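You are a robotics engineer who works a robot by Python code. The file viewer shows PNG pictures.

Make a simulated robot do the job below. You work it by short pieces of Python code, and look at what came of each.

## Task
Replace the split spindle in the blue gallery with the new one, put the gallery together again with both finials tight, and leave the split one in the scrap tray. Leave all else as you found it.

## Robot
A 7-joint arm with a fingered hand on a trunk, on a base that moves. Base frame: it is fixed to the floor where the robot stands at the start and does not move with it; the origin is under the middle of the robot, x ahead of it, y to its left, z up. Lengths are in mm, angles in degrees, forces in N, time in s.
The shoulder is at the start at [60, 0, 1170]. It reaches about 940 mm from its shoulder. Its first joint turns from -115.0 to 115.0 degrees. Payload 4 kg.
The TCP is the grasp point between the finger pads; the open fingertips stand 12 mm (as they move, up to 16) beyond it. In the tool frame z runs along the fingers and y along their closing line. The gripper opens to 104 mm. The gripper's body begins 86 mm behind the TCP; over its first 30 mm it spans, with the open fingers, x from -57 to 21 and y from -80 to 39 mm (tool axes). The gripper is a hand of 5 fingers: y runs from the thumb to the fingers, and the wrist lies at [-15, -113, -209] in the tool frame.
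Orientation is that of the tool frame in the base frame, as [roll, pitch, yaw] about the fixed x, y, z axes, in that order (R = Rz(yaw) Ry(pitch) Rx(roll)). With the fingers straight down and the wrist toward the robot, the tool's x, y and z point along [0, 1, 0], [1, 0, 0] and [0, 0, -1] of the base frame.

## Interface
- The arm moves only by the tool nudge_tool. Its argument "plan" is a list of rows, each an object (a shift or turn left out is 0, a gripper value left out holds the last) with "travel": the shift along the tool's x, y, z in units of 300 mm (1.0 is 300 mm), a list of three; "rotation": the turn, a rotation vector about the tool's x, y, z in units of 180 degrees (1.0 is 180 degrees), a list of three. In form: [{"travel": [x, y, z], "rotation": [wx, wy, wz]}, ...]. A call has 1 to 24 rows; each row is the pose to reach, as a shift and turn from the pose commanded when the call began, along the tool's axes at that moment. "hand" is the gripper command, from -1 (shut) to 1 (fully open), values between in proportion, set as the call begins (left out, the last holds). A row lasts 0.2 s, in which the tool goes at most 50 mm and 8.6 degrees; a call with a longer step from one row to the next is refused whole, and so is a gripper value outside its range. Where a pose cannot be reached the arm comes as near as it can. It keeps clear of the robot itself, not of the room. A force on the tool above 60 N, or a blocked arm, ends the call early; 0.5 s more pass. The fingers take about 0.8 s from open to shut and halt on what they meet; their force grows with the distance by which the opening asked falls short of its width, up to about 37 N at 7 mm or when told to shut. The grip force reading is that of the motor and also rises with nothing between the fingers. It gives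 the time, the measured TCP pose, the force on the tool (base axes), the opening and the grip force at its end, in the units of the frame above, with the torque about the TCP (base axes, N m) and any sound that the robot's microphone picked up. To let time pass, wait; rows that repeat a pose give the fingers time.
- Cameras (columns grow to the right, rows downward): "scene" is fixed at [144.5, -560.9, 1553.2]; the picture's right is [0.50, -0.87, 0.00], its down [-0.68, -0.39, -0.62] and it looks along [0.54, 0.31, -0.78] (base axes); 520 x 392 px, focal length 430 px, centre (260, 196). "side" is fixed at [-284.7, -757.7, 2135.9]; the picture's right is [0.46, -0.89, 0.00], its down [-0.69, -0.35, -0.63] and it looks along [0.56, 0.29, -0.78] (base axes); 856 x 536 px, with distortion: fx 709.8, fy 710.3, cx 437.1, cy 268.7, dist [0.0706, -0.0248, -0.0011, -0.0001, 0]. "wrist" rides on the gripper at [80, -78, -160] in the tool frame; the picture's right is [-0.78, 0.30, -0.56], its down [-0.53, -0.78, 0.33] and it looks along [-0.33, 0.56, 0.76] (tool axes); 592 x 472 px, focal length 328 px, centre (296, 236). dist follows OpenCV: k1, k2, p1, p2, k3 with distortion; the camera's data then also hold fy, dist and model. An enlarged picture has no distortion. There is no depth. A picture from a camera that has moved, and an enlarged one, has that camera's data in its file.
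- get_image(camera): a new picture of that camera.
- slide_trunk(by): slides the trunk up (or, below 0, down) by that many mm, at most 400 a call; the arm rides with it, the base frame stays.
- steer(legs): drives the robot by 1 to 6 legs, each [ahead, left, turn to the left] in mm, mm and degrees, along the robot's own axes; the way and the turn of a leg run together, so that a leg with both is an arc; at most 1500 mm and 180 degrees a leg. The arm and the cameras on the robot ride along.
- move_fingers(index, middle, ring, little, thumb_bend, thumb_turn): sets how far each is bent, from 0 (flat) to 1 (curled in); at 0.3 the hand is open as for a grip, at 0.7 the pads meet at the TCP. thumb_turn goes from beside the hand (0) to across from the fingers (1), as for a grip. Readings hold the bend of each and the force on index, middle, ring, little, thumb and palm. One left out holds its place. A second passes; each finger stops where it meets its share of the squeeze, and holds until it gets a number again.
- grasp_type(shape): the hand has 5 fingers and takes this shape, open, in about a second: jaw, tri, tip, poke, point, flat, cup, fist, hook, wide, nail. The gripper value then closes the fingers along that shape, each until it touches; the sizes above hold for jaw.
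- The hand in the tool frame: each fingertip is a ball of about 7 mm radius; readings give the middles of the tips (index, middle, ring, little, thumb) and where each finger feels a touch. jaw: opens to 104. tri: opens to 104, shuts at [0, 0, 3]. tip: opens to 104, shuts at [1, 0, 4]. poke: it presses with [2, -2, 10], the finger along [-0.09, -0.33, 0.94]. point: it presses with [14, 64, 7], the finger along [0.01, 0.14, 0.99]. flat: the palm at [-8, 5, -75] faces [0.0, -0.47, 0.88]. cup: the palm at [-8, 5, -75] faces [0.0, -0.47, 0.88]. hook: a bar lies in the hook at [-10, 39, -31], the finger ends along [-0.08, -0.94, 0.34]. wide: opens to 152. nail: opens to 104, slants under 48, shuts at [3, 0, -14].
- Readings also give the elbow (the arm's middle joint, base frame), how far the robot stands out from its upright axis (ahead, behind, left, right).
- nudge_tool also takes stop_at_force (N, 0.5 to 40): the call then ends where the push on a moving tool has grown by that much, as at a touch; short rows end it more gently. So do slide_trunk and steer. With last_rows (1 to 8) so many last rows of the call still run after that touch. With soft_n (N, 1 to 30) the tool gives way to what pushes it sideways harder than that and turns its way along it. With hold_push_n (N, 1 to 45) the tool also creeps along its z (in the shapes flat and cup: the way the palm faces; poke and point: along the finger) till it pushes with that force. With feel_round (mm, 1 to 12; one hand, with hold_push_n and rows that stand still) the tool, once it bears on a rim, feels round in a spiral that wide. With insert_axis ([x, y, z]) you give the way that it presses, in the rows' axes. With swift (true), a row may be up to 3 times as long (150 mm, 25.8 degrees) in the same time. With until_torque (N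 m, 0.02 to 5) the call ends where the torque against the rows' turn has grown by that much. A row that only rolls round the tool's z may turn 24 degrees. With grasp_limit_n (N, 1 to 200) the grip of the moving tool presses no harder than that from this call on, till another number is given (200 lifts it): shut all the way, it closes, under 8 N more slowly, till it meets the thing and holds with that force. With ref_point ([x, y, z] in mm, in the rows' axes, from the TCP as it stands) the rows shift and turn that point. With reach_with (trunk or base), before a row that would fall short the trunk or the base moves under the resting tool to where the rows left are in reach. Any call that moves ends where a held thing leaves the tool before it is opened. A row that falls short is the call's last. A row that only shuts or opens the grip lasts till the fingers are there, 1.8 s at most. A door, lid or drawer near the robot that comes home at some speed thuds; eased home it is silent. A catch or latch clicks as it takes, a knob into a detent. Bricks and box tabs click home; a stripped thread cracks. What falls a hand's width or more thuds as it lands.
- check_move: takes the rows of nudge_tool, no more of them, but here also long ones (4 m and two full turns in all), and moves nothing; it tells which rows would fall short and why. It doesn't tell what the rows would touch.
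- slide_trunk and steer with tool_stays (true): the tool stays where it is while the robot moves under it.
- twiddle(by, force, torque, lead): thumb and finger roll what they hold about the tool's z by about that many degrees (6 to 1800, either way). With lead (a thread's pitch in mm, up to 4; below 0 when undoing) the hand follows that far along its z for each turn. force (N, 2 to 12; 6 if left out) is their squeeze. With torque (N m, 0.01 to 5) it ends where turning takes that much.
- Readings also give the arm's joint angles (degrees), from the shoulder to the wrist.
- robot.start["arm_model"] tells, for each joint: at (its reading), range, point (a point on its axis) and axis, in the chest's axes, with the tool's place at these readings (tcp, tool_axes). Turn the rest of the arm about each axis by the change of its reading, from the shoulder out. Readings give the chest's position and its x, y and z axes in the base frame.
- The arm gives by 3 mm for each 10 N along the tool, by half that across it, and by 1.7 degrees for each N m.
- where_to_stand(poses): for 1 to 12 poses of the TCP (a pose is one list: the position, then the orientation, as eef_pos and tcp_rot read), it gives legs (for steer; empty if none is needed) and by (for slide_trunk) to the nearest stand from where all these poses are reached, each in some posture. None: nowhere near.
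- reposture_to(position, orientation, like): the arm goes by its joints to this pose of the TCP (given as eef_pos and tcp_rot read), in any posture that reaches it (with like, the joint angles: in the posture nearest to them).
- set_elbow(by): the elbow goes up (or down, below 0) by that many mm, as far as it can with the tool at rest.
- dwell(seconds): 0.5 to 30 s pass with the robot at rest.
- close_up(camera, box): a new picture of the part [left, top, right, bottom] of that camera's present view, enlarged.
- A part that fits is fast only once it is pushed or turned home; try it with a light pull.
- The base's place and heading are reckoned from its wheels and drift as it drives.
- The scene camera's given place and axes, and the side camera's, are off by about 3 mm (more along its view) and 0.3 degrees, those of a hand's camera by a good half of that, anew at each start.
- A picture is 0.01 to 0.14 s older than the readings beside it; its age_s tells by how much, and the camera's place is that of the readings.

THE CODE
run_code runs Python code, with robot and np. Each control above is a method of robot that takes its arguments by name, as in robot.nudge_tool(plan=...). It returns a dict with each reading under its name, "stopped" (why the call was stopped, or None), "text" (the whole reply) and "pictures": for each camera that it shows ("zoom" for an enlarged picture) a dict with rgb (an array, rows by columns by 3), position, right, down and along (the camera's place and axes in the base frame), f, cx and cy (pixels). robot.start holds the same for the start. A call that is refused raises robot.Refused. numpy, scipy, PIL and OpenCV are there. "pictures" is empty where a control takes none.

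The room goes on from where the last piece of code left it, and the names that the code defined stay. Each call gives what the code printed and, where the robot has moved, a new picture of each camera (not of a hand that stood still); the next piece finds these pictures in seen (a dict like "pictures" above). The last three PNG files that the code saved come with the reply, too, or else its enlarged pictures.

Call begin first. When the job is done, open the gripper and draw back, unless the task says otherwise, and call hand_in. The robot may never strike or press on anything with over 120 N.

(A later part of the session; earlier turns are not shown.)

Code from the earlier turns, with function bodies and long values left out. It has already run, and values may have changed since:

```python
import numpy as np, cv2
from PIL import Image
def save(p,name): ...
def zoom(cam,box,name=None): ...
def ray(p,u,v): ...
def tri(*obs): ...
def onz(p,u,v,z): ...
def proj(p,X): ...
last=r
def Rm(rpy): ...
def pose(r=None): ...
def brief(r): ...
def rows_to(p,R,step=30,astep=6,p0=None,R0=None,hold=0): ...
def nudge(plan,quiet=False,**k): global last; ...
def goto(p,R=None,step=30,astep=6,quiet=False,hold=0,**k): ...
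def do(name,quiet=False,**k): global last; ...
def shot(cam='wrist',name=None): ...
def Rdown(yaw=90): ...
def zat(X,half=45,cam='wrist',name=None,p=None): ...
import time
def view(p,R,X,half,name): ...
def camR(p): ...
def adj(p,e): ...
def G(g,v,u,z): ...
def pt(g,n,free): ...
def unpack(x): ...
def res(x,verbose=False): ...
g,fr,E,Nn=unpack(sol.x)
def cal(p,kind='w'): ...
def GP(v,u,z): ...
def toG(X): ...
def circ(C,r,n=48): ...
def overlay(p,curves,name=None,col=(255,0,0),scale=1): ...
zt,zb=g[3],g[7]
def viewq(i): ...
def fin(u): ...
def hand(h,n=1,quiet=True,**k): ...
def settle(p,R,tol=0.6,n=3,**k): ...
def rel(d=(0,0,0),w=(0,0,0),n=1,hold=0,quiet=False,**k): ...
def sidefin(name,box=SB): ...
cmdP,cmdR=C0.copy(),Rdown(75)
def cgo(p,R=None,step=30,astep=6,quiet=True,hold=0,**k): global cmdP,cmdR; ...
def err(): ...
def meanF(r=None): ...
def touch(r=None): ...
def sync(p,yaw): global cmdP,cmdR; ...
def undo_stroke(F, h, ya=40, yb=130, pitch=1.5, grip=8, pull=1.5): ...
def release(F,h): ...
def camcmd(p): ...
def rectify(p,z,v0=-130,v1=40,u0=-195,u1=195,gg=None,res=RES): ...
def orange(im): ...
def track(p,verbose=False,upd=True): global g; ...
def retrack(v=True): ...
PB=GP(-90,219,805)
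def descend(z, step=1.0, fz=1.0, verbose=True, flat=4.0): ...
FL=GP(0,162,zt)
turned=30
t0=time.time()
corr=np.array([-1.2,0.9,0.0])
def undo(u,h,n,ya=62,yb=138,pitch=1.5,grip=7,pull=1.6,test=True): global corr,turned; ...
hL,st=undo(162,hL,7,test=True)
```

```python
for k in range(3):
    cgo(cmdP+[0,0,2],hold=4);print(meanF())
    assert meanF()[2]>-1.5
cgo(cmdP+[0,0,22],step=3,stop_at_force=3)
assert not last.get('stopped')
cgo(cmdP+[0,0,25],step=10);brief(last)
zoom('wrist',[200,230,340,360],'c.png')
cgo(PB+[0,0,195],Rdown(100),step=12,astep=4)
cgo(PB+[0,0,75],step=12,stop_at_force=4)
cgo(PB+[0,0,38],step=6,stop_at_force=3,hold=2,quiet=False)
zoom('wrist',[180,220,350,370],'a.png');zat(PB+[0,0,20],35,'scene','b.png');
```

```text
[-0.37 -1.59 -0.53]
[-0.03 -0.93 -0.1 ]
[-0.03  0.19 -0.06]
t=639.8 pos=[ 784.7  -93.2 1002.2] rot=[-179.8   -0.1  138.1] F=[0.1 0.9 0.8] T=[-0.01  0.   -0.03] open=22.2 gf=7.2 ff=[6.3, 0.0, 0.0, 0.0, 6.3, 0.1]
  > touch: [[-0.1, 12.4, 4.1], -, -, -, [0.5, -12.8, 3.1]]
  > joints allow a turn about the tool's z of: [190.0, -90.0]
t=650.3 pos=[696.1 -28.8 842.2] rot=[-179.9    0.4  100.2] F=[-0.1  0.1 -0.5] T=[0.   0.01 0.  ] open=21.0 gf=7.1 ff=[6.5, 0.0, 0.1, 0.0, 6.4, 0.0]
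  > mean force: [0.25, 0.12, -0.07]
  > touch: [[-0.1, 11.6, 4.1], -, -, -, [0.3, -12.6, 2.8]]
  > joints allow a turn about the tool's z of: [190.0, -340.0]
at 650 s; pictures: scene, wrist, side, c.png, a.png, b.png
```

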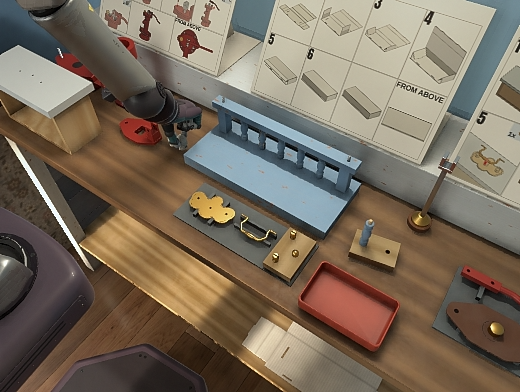

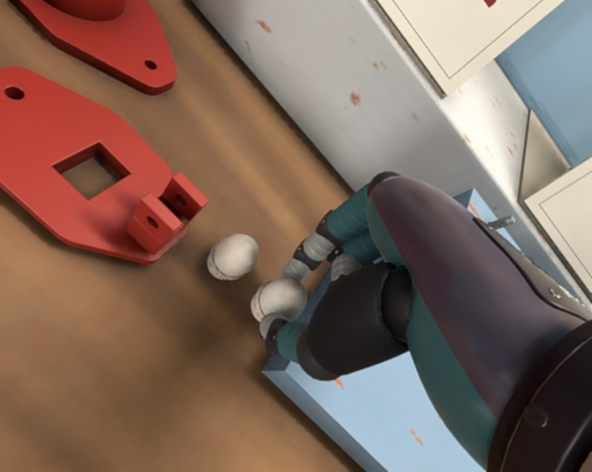

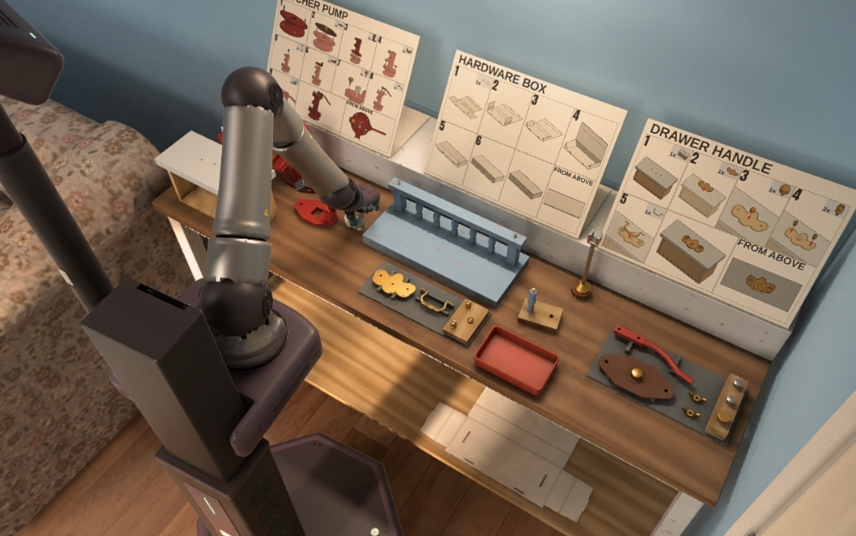

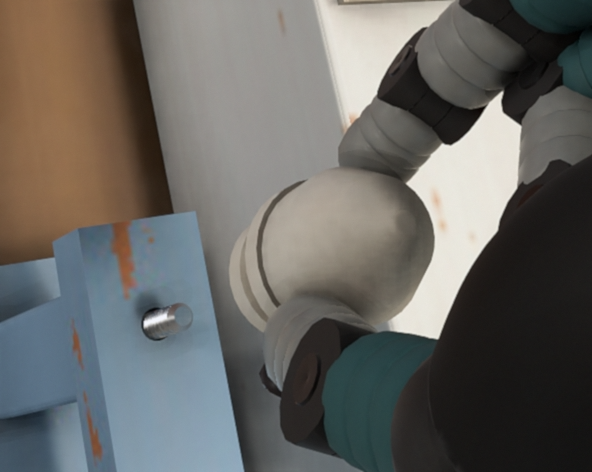

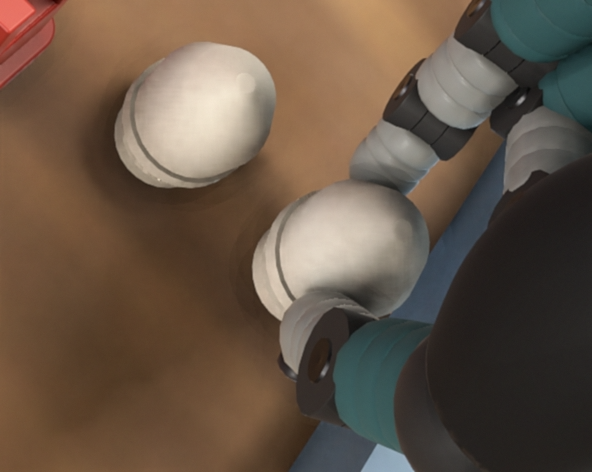

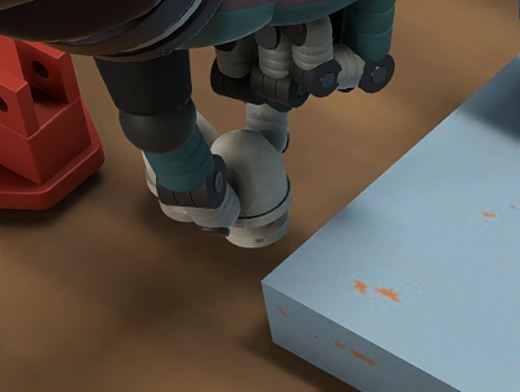

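```python
cgo(PB+[0,0,26],step=3,stop_at_force=2)
ok=descend(820,fz=0.7);print(ok,cmdP)
assert ok
hand(-0.3,4,False); placeB=cmdP.copy()
zB=zoom('wrist',[200,230,340,360],'a.png');zBq=camcmd(zB)
cgo(cmdP+[0,0,40],step=6,stop_at_force=3)
cgo(cmdP+[0,0,140],step=25)
retrack()
cgo(GP(-90,0,1010),Rdown(90+g[2]),step=25)
do('grasp_type',shape='jaw')
for h in (0.2,-0.1,-0.4):
    hand(h,4,grasp_limit_n=200);print(h,last['opening'],last['fingertips'])
zat(PB+[0,0,20],35,'scene','b.png');print(err(),last['joint angles'])
```

```text
830.0 [-0.06 -0.1  -0.34] [0.02, 0.0, 0.01]
829.0 [-0.12  0.01 -0.44] [0.0, 0.01, -0.03]
828.0 [-0.1  -0.25 -0.25] [-0.01, -0.01, -0.01]
827.0 [-0.28 -0.23 -0.06] [-0.01, -0.04, -0.05]
826.0 [-0.17 -0.71  1.54] [-0.02, -0.03, 0.01]
True [697.03 -29.08 826.  ]
t=659.0 pos=[697.1 -27.4 825.3] rot=[-179.9    0.4  100.2] F=[ 0.2 -0.2  0.6] T=[0.03 0.01 0.01] open=37.2 gf=0.0 ff=[0.0, 0.0, 0.0, 0.0, 0.1, 0.0]
  > mean force: [0.15, -0.21, 0.6]
  > joints allow a turn about the tool's z of: [190.0, -340.0]
track n 12 dv,du,dyaw [ 4.67 -2.43] -0.662 rms 0.02
t=666.5 pos=[ 682.2 -249.3 1009.1] rot=[-179.8    0.    84.5] F=[-0.4  0.1  0.7] T=[0.03 0.   0.01] open=98.5 gf=0.0 ff=[0.0, 0.0, 0.0, 0.2, 0.0, 0.0]
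0.2 61.9 [[6.2, 37.3, 3.9], [-10.5, 38.7, 4.2], [-26.7, 38.4, -0.2], [-42.0, 41.1, -12.1], [0.4, -40.0, 3.2]]
-0.1 46.8 [[5.7, 30.0, 3.6], [-11.1, 31.0, 3.9], [-27.1, 32.2, -0.1], [-42.0, 32.4, -12.1], [0.7, -31.1, 2.8]]
-0.4 31.2 [[5.0, 21.7, 3.9], [-10.9, 22.4, 4.2], [-26.6, 23.2, 0.0], [-42.3, 24.9, -11.7], [0.5, -22.7, 2.3]]
(array([-1.51, -1.41, -0.8 ]), array([ 0.02,  0.2 , -0.14])) [41.0, 30.6, 28.3, 110.0, -37.9, 7.8, 20.7]
at 672 s; pictures: scene, wrist, side, a.png, b.png
```

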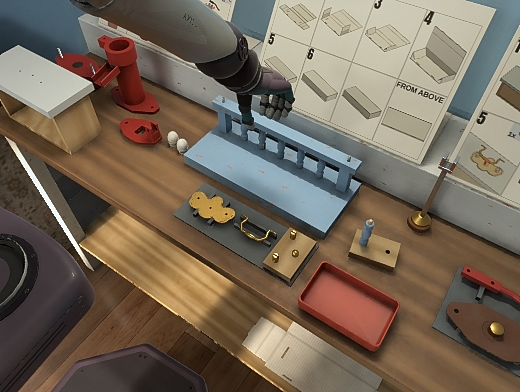

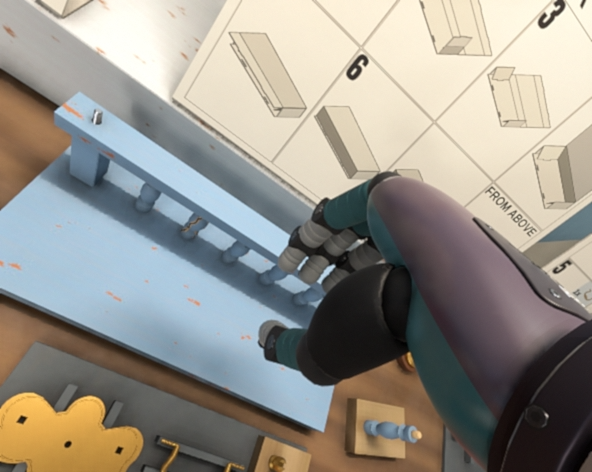

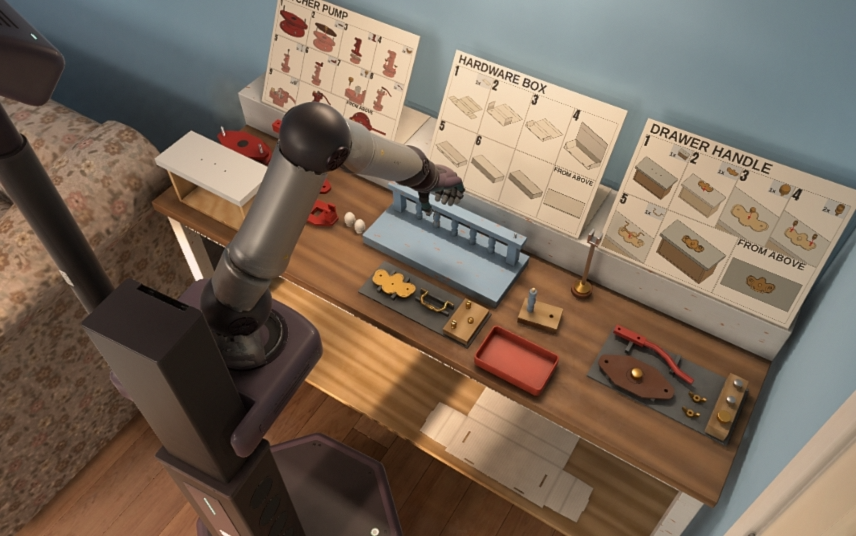

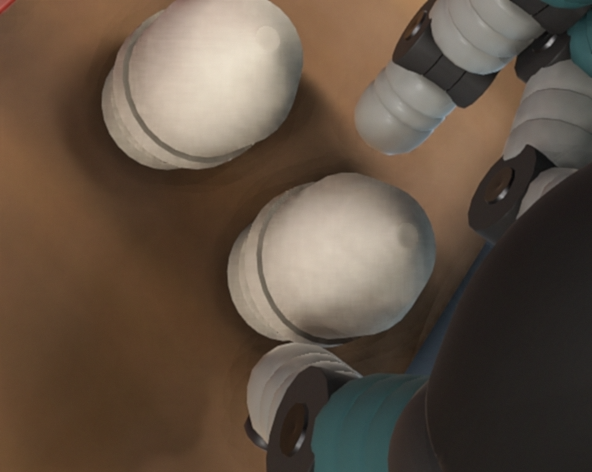

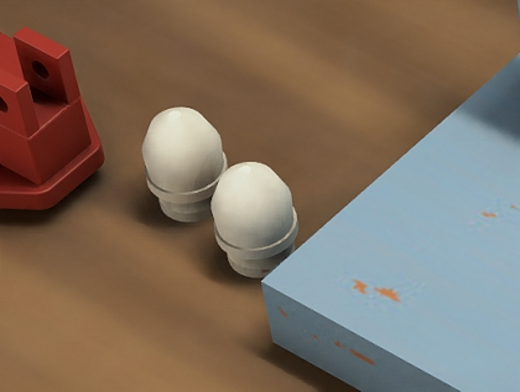

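```python
do('grasp_type',shape='tri')
for h in (0.2,-0.4,-0.1):
    hand(h,4);print(h,last['opening'],last['fingertips'])
retrack()
YG=90+g[2];RG=Rdown(YG)
cgo(GP(0,0,zt+60),RG,step=15)
cgo(GP(0,0,zt+22),RG,step=8,stop_at_force=3,hold=2,quiet=False);print(err(),last['joint angles'])
def railc(gg=None,dz=0,dv=0):
    gg=g if gg is None else gg
    c=[G(gg,dv+a,b,zt+dz) for a,b in [(-14,-185.3),(-14,185.3),(14,185.3),(14,-185.3),(-14,-185.3)]]
    return [[c[i]+(c[i+1]-c[i])*t for t in np.linspace(0,1,20)] for i in range(4)]
z=zoom('wrist',[150,180,390,400]);overlay(camcmd(z),railc(),'a.png')
zat(GP(0,0,zt),60,'scene','b.png');zat(GP(0,0,zt),80,'side','c.png');
```

```text
t=672.5 pos=[ 682.2 -249.3 1009.2] rot=[-179.8    0.    84.5] F=[-0.6 -0.2 -0.1] T=[-0.01 -0.01  0.01] open=97.5 gf=0.1 ff=[0.1, 0.0, 0.0, 0.0, 0.0, 0.0]
0.2 61.9 [[9.6, 37.8, 3.7], [-7.9, 38.3, 3.7], [-25.1, -7.6, -54.7], [-36.9, -8.4, -62.4], [0.0, -39.2, 2.8]]
-0.4 30.9 [[8.5, 23.1, 4.7], [-9.3, 22.3, 3.9], [-25.1, -7.6, -54.7], [-36.5, -7.6, -61.4], [0.1, -23.3, 3.4]]
-0.1 46.2 [[9.1, 30.9, 4.0], [-8.7, 31.1, 3.4], [-25.1, -7.6, -54.7], [-36.5, -7.6, -61.4], [0.5, -31.2, 3.0]]
track n 12 dv,du,dyaw [ 4.67 -2.43] -0.66 rms 0.02
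t=681.2 pos=[ 772.3 -254.5  937.8] rot=[-179.8    0.    84.5] F=[ 0.1 -0.6  0.1] T=[ 0.01 -0.03 -0.04] open=46.2 gf=0.0 ff=[0.0, 0.0, 0.0, 0.0, 0.1, 0.1]
  > mean force: [-0.02, -0.28, -0.3]
  > joints allow a turn about the tool's z of: [160.0, -130.0]
(array([-1.02,  1.79,  0.2 ]), array([ 0.02,  0.2 , -0.14])) [28.1, 48.0, 17.8, 92.1, -39.2, 6.6, 22.7]
at 681 s; pictures: scene, wrist, side, a.png, b.png, c.png
```

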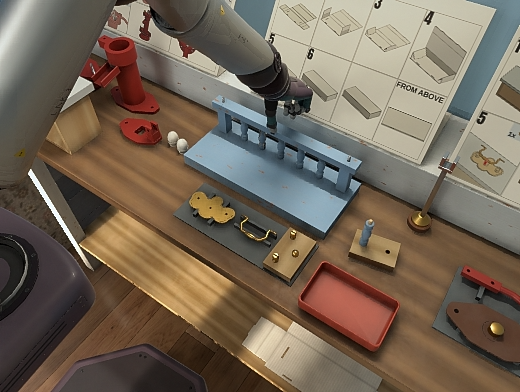

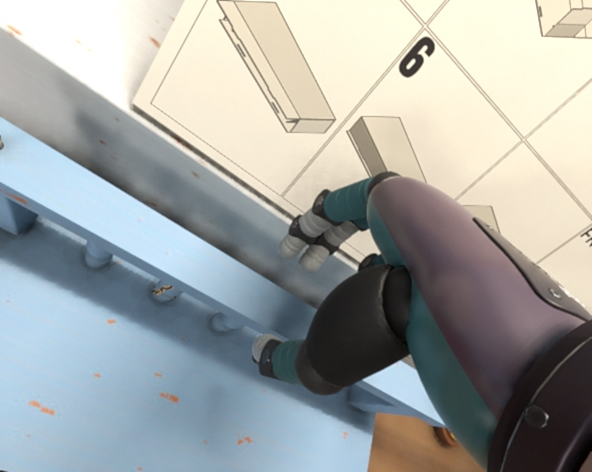

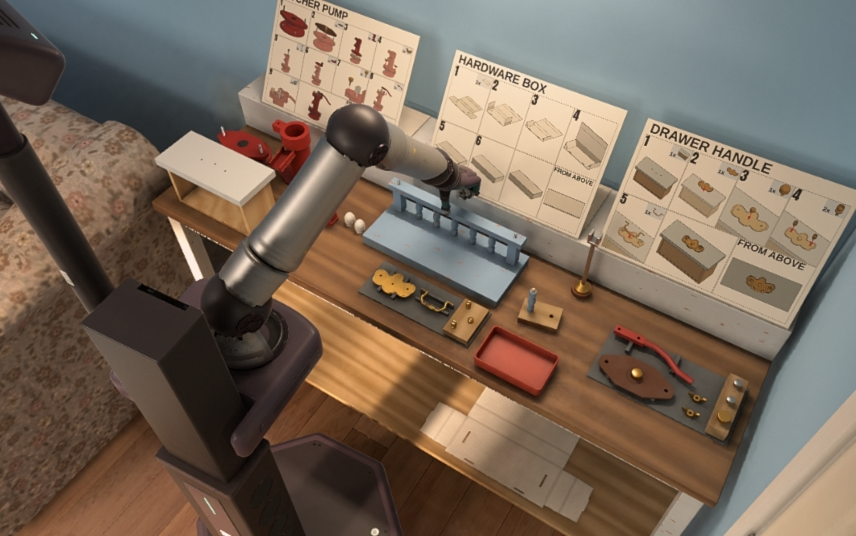

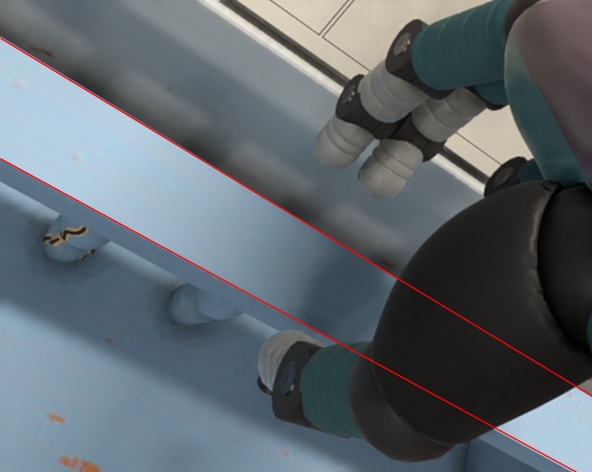

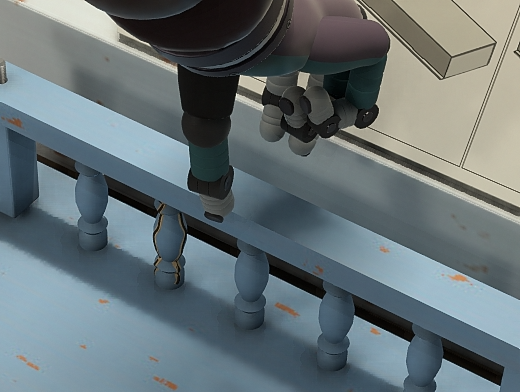

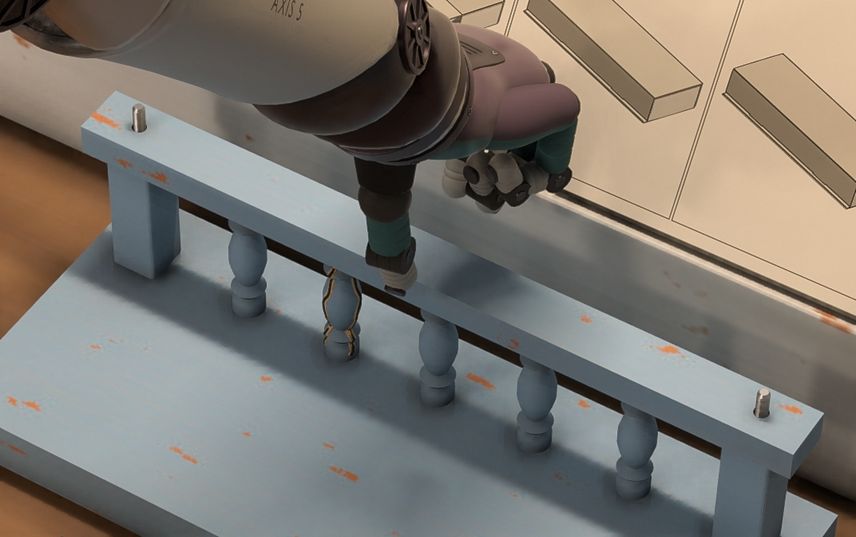

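```python
def zs(X,half=30,cam='side'): return cal(zat(X,half,cam),cam)
def quad(ims,name,w=592):
    ims=[cv2.resize(np.asarray(i).astype(np.uint8),(w,int(w*i.shape[0]/i.shape[1])),interpolation=cv2.INTER_AREA) for i in ims]
    H=max(i.shape[0] for i in ims);ims=[np.pad(i,((0,H-i.shape[0]),(0,0),(0,0))) for i in ims]
    if len(ims)%2: ims.append(np.zeros_like(ims[0]))
    Image.fromarray(np.vstack([np.hstack(ims[i:i+2]) for i in range(0,len(ims),2)])).save(name)
def studc(u): return [circ(GP(0,u,zt),3.6),circ(GP(0,u,zt+14),3),circ(GP(0,u,zt+16),2)]
quad([overlay(zs(GP(0,u,zt),22,c),studc(u)+railc()) for c in ('side','scene') for u in (162,-162)],'a.png')
cgo(GP(0,0,zt-2.5),step=4,stop_at_force=3,hold=2,quiet=False)
hand(-1,6,False,grasp_limit_n=12);print(last['fingertips'])
railgrip0=(cmdP.copy(),cmdR.copy())
for dz in (1,2,2):
    cgo(cmdP+[0,0,dz],hold=4);print(cmdP[2]-zt,meanF(),last['ft_torque'])
    if meanF()[2]<-4: break
zat(GP(0,0,zt-20),80,'side','c.png');
```

```text
t=683.2 pos=[ 773.5 -255.4  912.5] rot=[-179.8    0.    84.5] F=[ 0.1  0.2 -0.5] T=[ 0.    0.01 -0.01] open=46.2 gf=0.1 ff=[0.1, 0.0, 0.1, 0.1, 0.0, 0.1]
  > mean force: [0.07, -0.23, -0.19]
  > joints allow a turn about the tool's z of: [160.0, -130.0]
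t=685.6 pos=[ 773.4 -255.4  912.2] rot=[-179.8    0.    84.5] F=[ 0.  -0.1  0.1] T=[ 0.03 -0.02  0.02] open=24.8 gf=12.0 ff=[5.4, 5.2, 0.0, 0.0, 10.6, 0.0]
  > mean force: [0.08, 0.1, 0.0]
  > touch: [[8.8, 13.4, 3.3], [-8.8, 13.5, 2.8], -, -, [-0.3, -15.4, 3.3]]
  > joints allow a turn about the tool's z of: [160.0, -130.0]
[[9.0, 17.9, 3.9], [-9.0, 18.1, 4.6], [-25.0, -5.9, -64.1], [-35.9, -6.9, -69.0], [0.4, -20.0, 2.5]]
-1.5 [ 0.43 -0.02 -0.09] [0.01, -0.01, 0.02]
0.5 [ 0.18 -0.21 -0.75] [-0.01, 0.07, 0.0]
2.5 [-0.2   0.24 -1.19] [0.01, 0.0, 0.0]
at 689 s; pictures: scene, wrist, side, a.png, c.png
```

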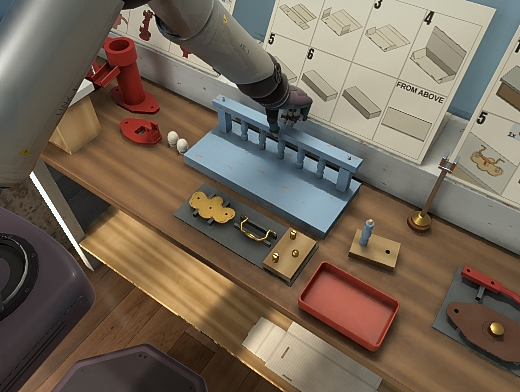

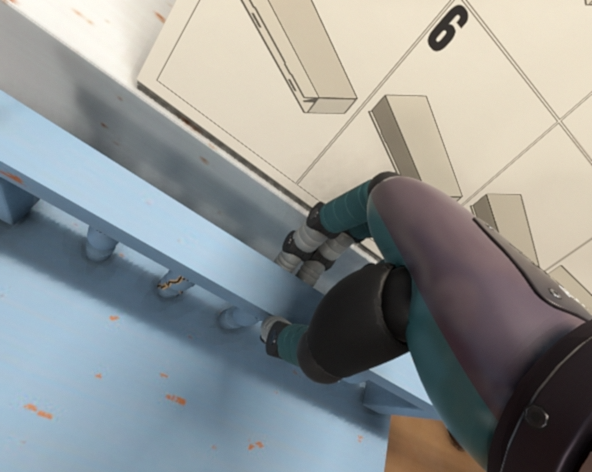

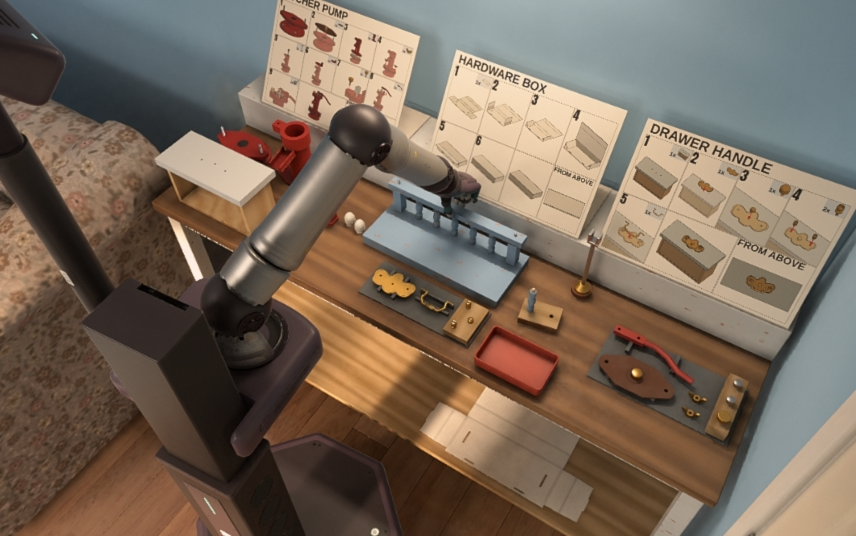

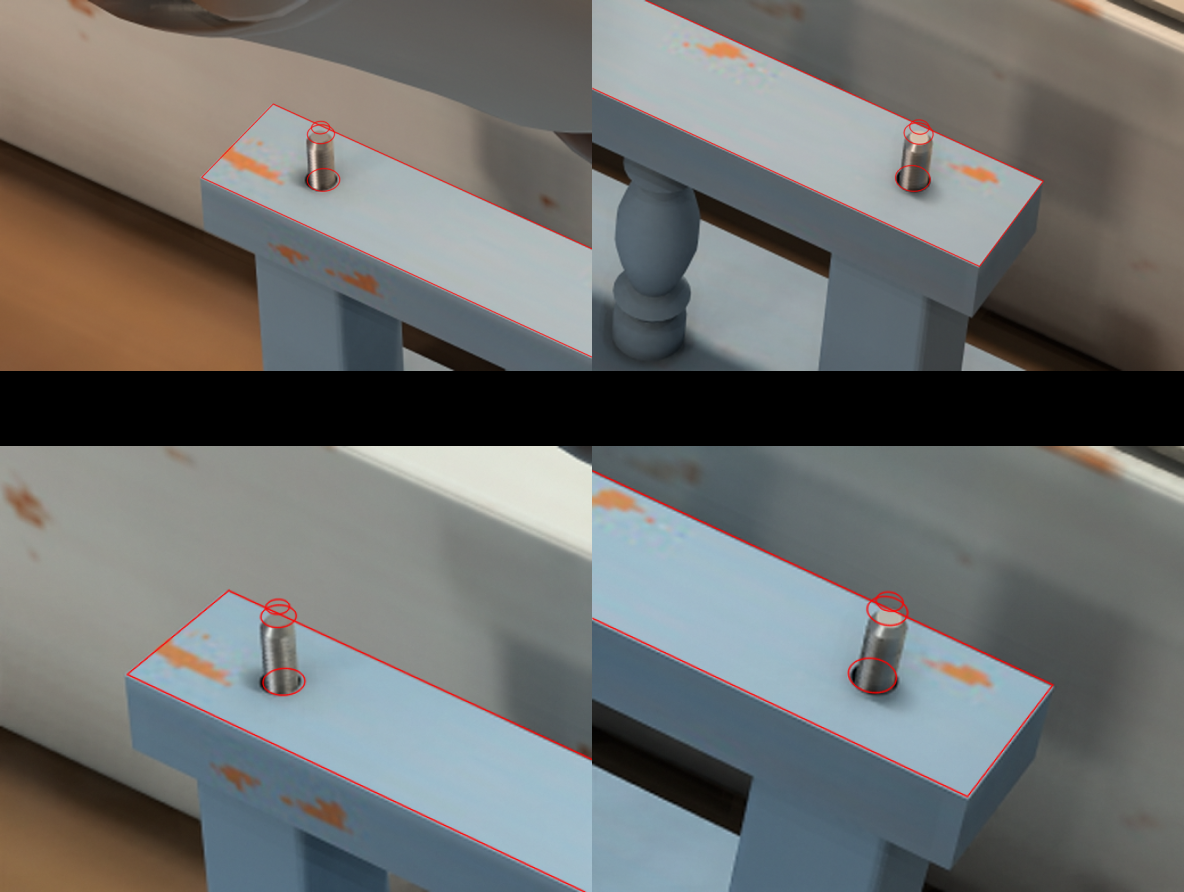

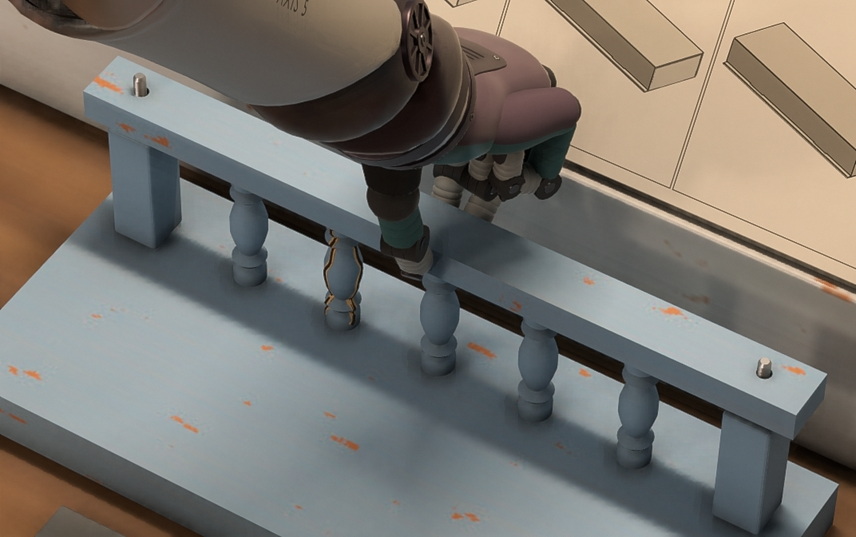

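```python
for dz in (2,2,2,2,3,3,4,4,4,4,4):
    cgo(cmdP+[0,0,dz],step=2,hold=3);print(round(cmdP[2]-railgrip0[0][2],1),meanF(),last['ft_torque'])
    if meanF()[2]<-3.5 or np.linalg.norm(meanF()[:2])>3: break
brief(last)
zat(GP(0,0,zt-10),85,'side','c.png');zat(GP(0,0,zt-10),90,'scene','b.png');
```

```text
7.0 [ 0.35  0.31 -0.64] [0.01, -0.02, 0.04]
9.0 [ 0.28  0.87 -1.47] [-0.03, -0.04, -0.02]
11.0 [ 0.34  1.04 -1.54] [0.0, 0.03, -0.02]
13.0 [ 0.07  1.72 -1.32] [-0.03, -0.04, -0.01]
16.0 [-0.02  2.75 -1.35] [-0.02, -0.01, 0.0]
19.0 [ 0.13  3.75 -1.54] [-0.03, 0.04, 0.01]
t=694.7 pos=[ 773.5 -256.4  929.8] rot=[-179.7    0.    84.5] F=[-0.2  4.2 -1.1] T=[-0.03  0.04  0.01] open=23.1 gf=12.0 ff=[5.9, 4.5, 0.1, 0.0, 10.6, 0.1]
  > mean force: [0.13, 3.75, -1.54]
  > touch: [[8.5, 13.7, 4.4], [-8.8, 13.1, 4.5], -, -, [0.4, -15.0, 2.8]]
  > joints allow a turn about the tool's z of: [160.0, -130.0]
at 695 s; pictures: scene, wrist, side, c.png, b.png
```

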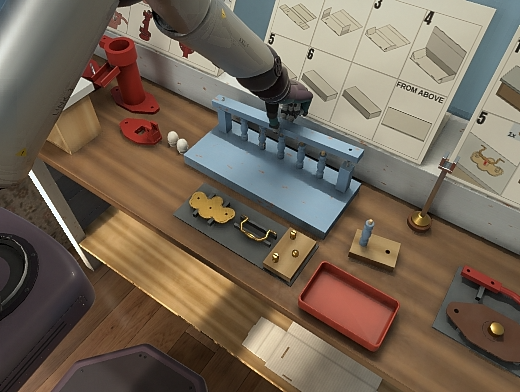

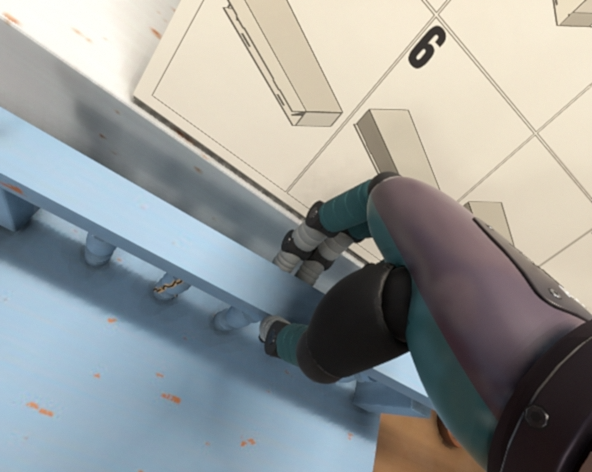

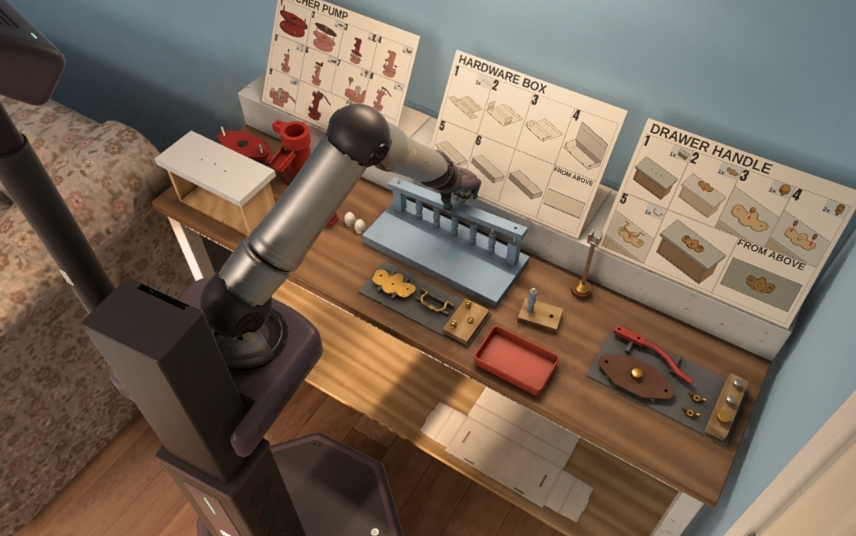

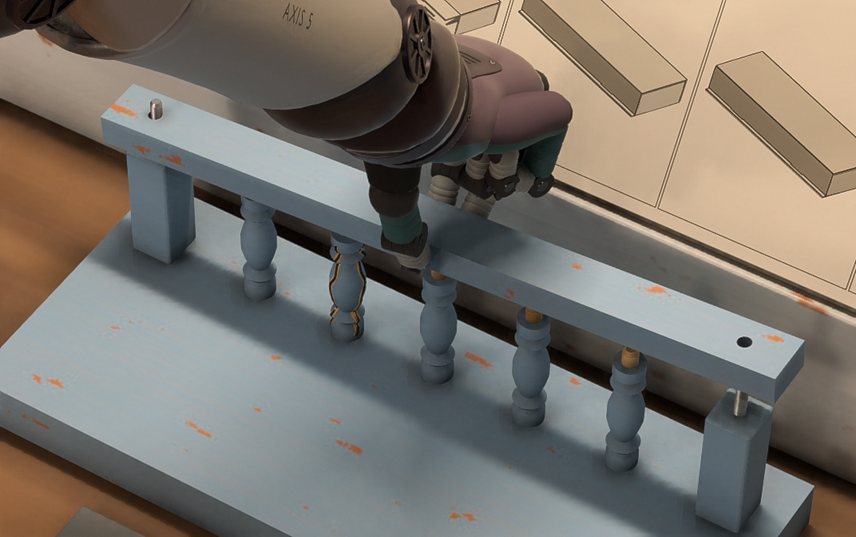

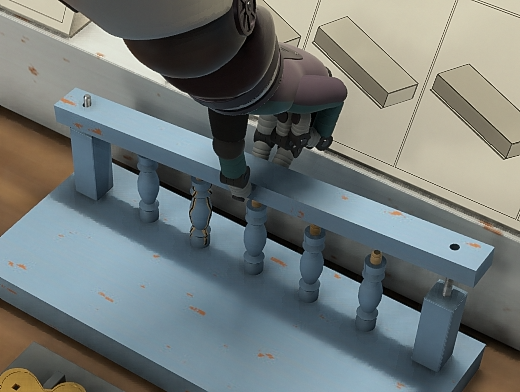

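```python
UH=lambda: (GP(0,1,0)-GP(0,0,0)); VH=lambda: (GP(1,0,0)-GP(0,0,0))
for i in range(5):
    f=meanF()
    if abs(f@UH())<0.4: break
    cgo(cmdP+UH()*np.clip(0.3*(f@UH()),-0.8,0.8),hold=5);print(toG(cmdP),meanF(),last['ft_torque'],touch())
print(last['fingertips'])
zat(GP(0,0,zt-10),85,'side','c.png');zat(GP(0,130,zt-10),40,'scene','b.png');
```

```text
[  0.    0.8 932.1] [ 0.17  2.84 -1.49] [-0.05, 0.0, 0.0] touch: [[8.6, 13.1, 4.6], [-8.2, 13.4, 4.4], -, -, [0.7, -15.2, 2.4]]
[  0.    1.6 932.1] [ 0.11  0.81 -1.25] [-0.01, 0.04, -0.01] touch: [[9.0, 13.3, 3.7], [-8.7, 12.8, 4.0], -, -, [-0.1, -14.9, 3.8]]
[  0.     1.85 932.1 ] [-0.14 -0.43 -1.01] [-0.03, -0.01, -0.03] touch: [[8.7, 13.2, 4.4], [-9.5, 13.0, 4.2], -, -, [0.2, -15.5, 3.1]]
[ -0.     1.71 932.1 ] [ 0.13 -0.49 -1.04] [0.02, 0.0, 0.0] touch: [[7.9, 12.9, 3.9], [-8.5, 12.8, 4.3], -, -, [0.6, -14.8, 3.0]]
[  0.     1.57 932.1 ] [ 0.05  0.02 -1.28] [-0.01, 0.01, 0.0] touch: [[7.5, 12.5, 4.4], [-9.4, 13.5, 4.5], -, -, [-0.4, -15.1, 2.9]]
[[9.8, 17.3, 3.8], [-9.0, 18.1, 4.6], [-25.2, -4.7, -65.6], [-36.8, -5.1, -71.3], [0.1, -21.2, 2.9]]
at 701 s; pictures: scene, wrist, side, c.png, b.png
```

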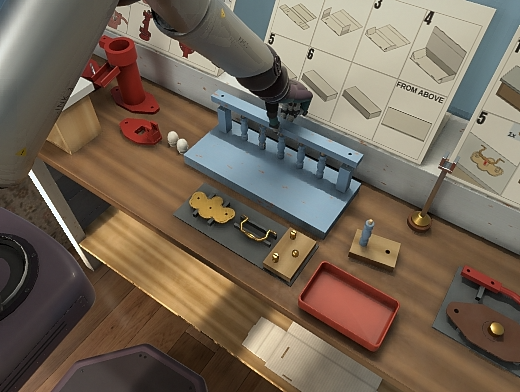

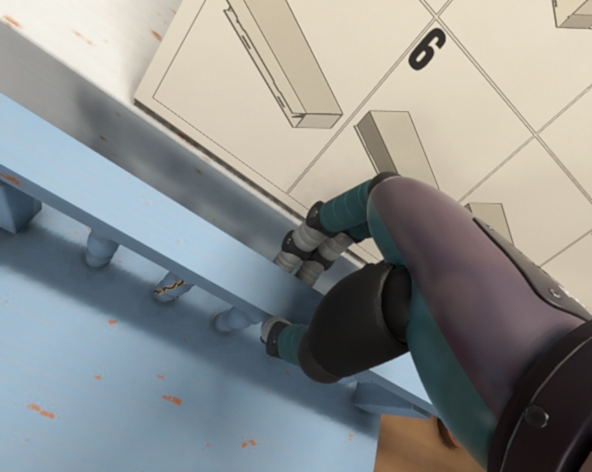

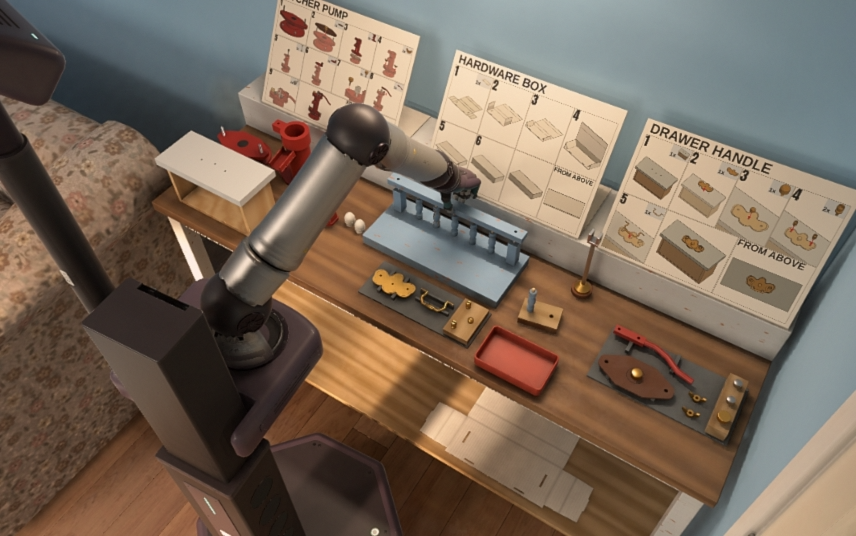

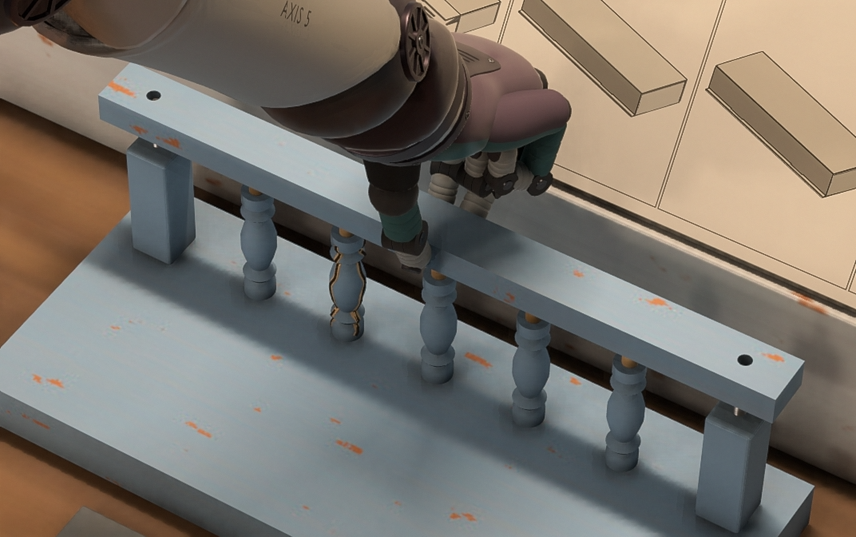

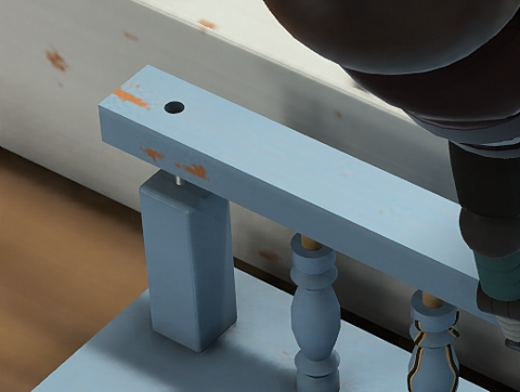

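```python
for dz in (2,2,2,2,2,2,3,3,4,4):
    f=meanF(); lat=np.array([f[0],f[1],0]); lat=lat*0.3 if np.linalg.norm(lat)>0.45 else lat*0
    cgo(cmdP+[0,0,dz]+np.clip(lat,-0.8,0.8),step=2,hold=4);print(toG(cmdP)-[0,0,railgrip0[0][2]],meanF(),last['ft_torque'])
    if meanF()[2]<-3.5 or np.linalg.norm(meanF()[:2])>3: break
zat(GP(0,0,zt),85,'side','c.png');
quad([overlay(zs(GP(0,u,zt+25),25,c),railc(dz=cmdP[2]-railgrip0[0][2])) for c in ('side','scene') for u in (162,-162)],'a.png')
```

```text
[ 0.    1.57 21.  ] [ 0.13 -0.13 -1.21] [0.02, 0.0, -0.05]
[ 0.    1.57 23.  ] [ 0.05 -1.22 -1.27] [0.01, 0.01, 0.0]
[ 0.05  1.21 25.  ] [ 0.09 -0.31 -1.  ] [0.02, 0.0, 0.01]
[ 0.05  1.21 27.  ] [-0.01 -0.34 -0.87] [-0.02, -0.01, -0.03]
[ 0.05  1.21 29.  ] [ 0.21 -0.16 -1.42] [-0.03, -0.02, -0.01]
[ 0.05  1.21 31.  ] [ 0.01  0.08 -0.82] [-0.04, -0.04, -0.03]
[ 0.05  1.21 34.  ] [-0.02 -0.13 -0.97] [0.04, 0.01, 0.04]
[ 0.05  1.21 37.  ] [-0.22  0.23 -1.24] [0.03, 0.01, 0.03]
[ 0.05  1.21 41.  ] [ 0.12  0.34 -1.15] [0.03, 0.0, -0.01]
[ 0.05  1.21 45.  ] [-0.61 -0.14 -1.03] [-0.03, -0.02, 0.0]
at 713 s; pictures: scene, wrist, side, c.png, a.png
```

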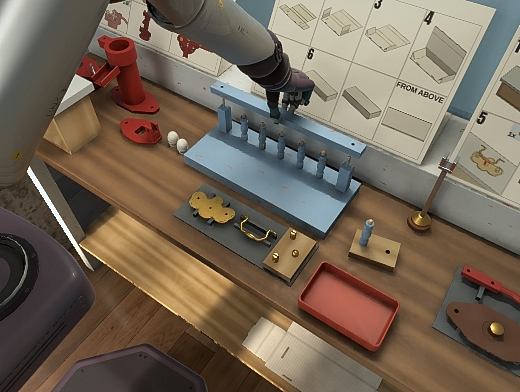

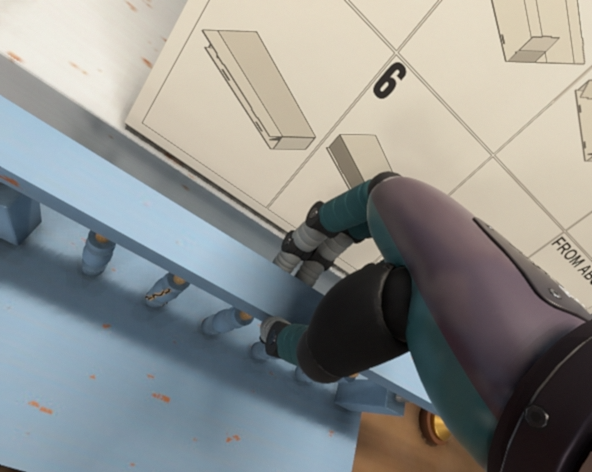

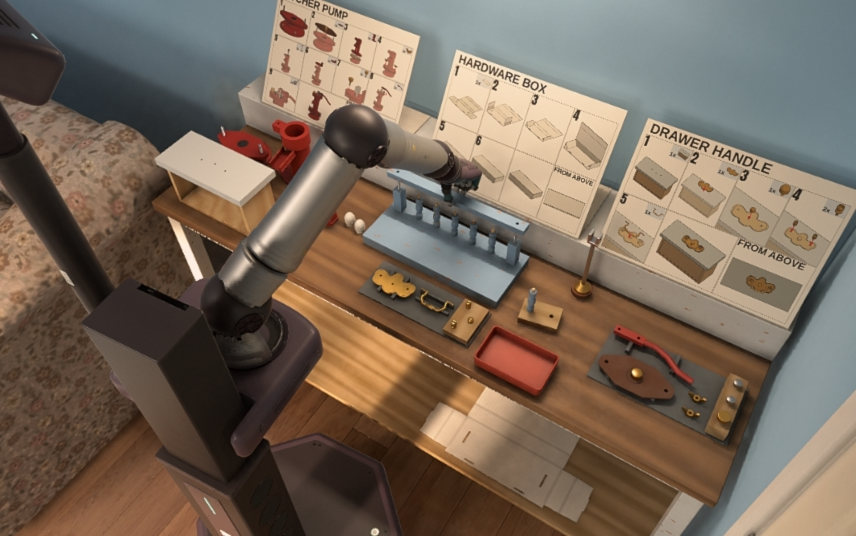

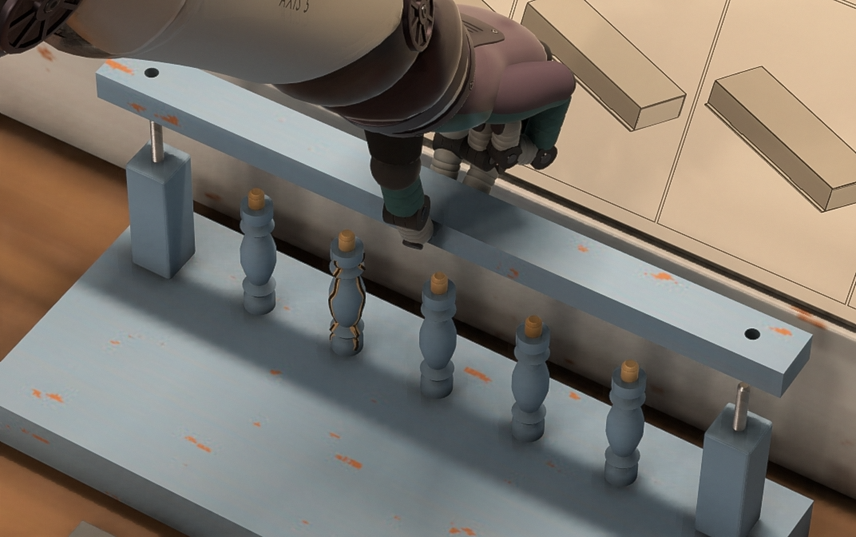

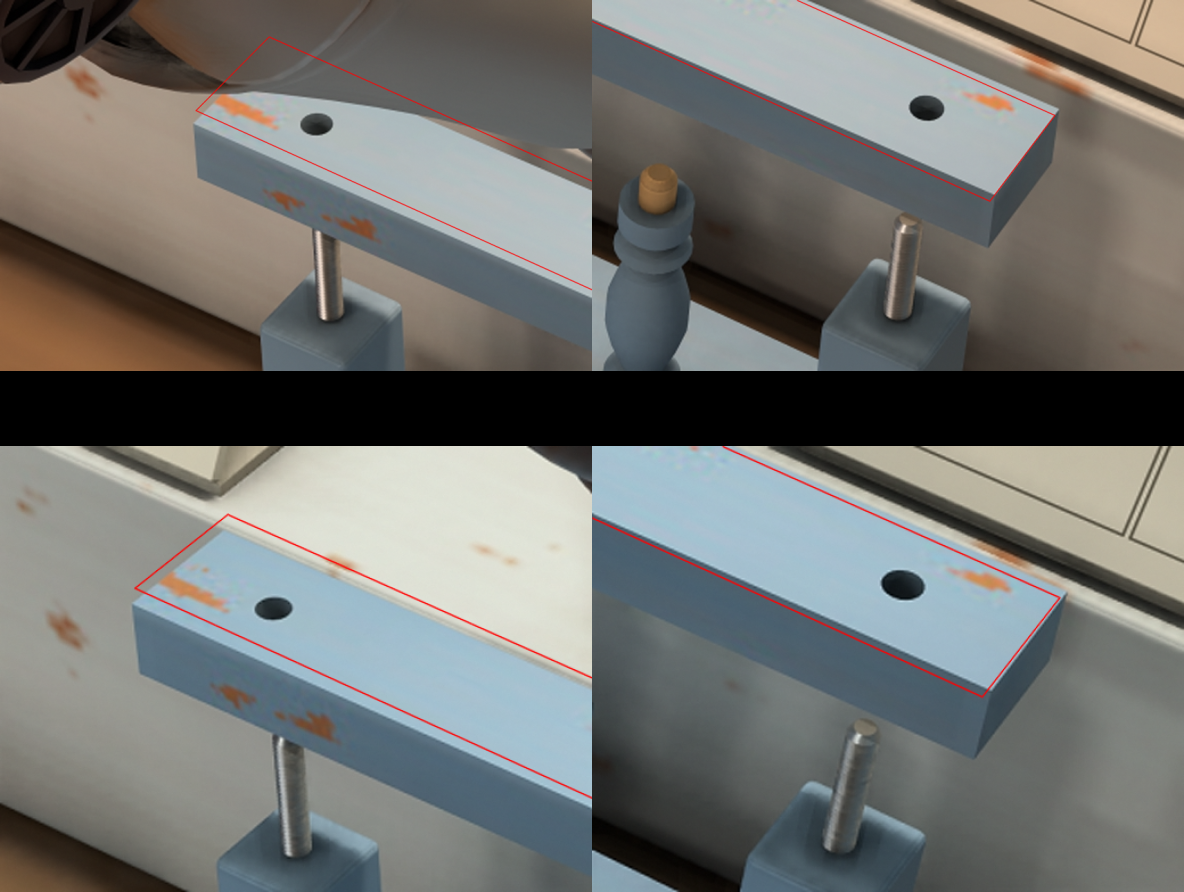

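```python
cgo(cmdP+[0,0,10],step=5)
cgo(GP(-92,0,cmdP[2]),step=10)
cgo(GP(-92,0,zb+45),step=10,stop_at_force=3)
cgo(GP(-92,0,zb+22),step=4,stop_at_force=3,hold=3,quiet=False)
zat(GP(-60,0,zb+10),95,'side','c.png')
descend(zb+11,step=1.5,fz=0.3)
print(cmdP[2]-zb,touch(),last['finger forces'])
zat(GP(-60,0,zb+10),100,'scene','b.png');
```

```text
t=722.7 pos=[ 681.6 -247.7  851.2] rot=[-179.8    0.    84.5] F=[-0.2 -0.1 -0.9] T=[-0.02  0.    0.01] open=22.6 gf=12.7 ff=[5.9, 4.4, 0.1, 0.0, 10.3, 0.0]
  > mean force: [-0.33, 0.0, -1.33]
  > touch: [[8.3, 12.3, 4.1], [-9.4, 13.2, 3.6], -, -, [-0.2, -15.5, 2.9]]
  > joints allow a turn about the tool's z of: [210.0, -20.0]
850.29 [-0.13  0.11 -0.95] [-0.02, 0.01, -0.01]
848.79 [ 0.11 -0.14 -1.32] [0.0, 0.05, 0.03]
847.29 [-0.31  0.46 -1.14] [0.01, -0.01, 0.01]
845.79 [ 0.43  0.29 -1.36] [0.0, -0.01, 0.01]
844.29 [ 0.35 -0.07 -1.21] [0.02, -0.01, -0.01]
842.79 [0.23 0.32 0.08] [-0.04, 0.01, -0.01]
841.29 [ 0.23 -0.52  3.1 ] [-0.02, -0.04, -0.01]
11.5 touch: [[7.7, 12.6, 3.6], [-8.7, 12.7, 4.2], -, -, [0.3, -14.7, 3.7]] [6.5, 4.6, 0.1, 0.1, 10.5, 0.0]
at 730 s; pictures: scene, wrist, side, c.png, b.png
```

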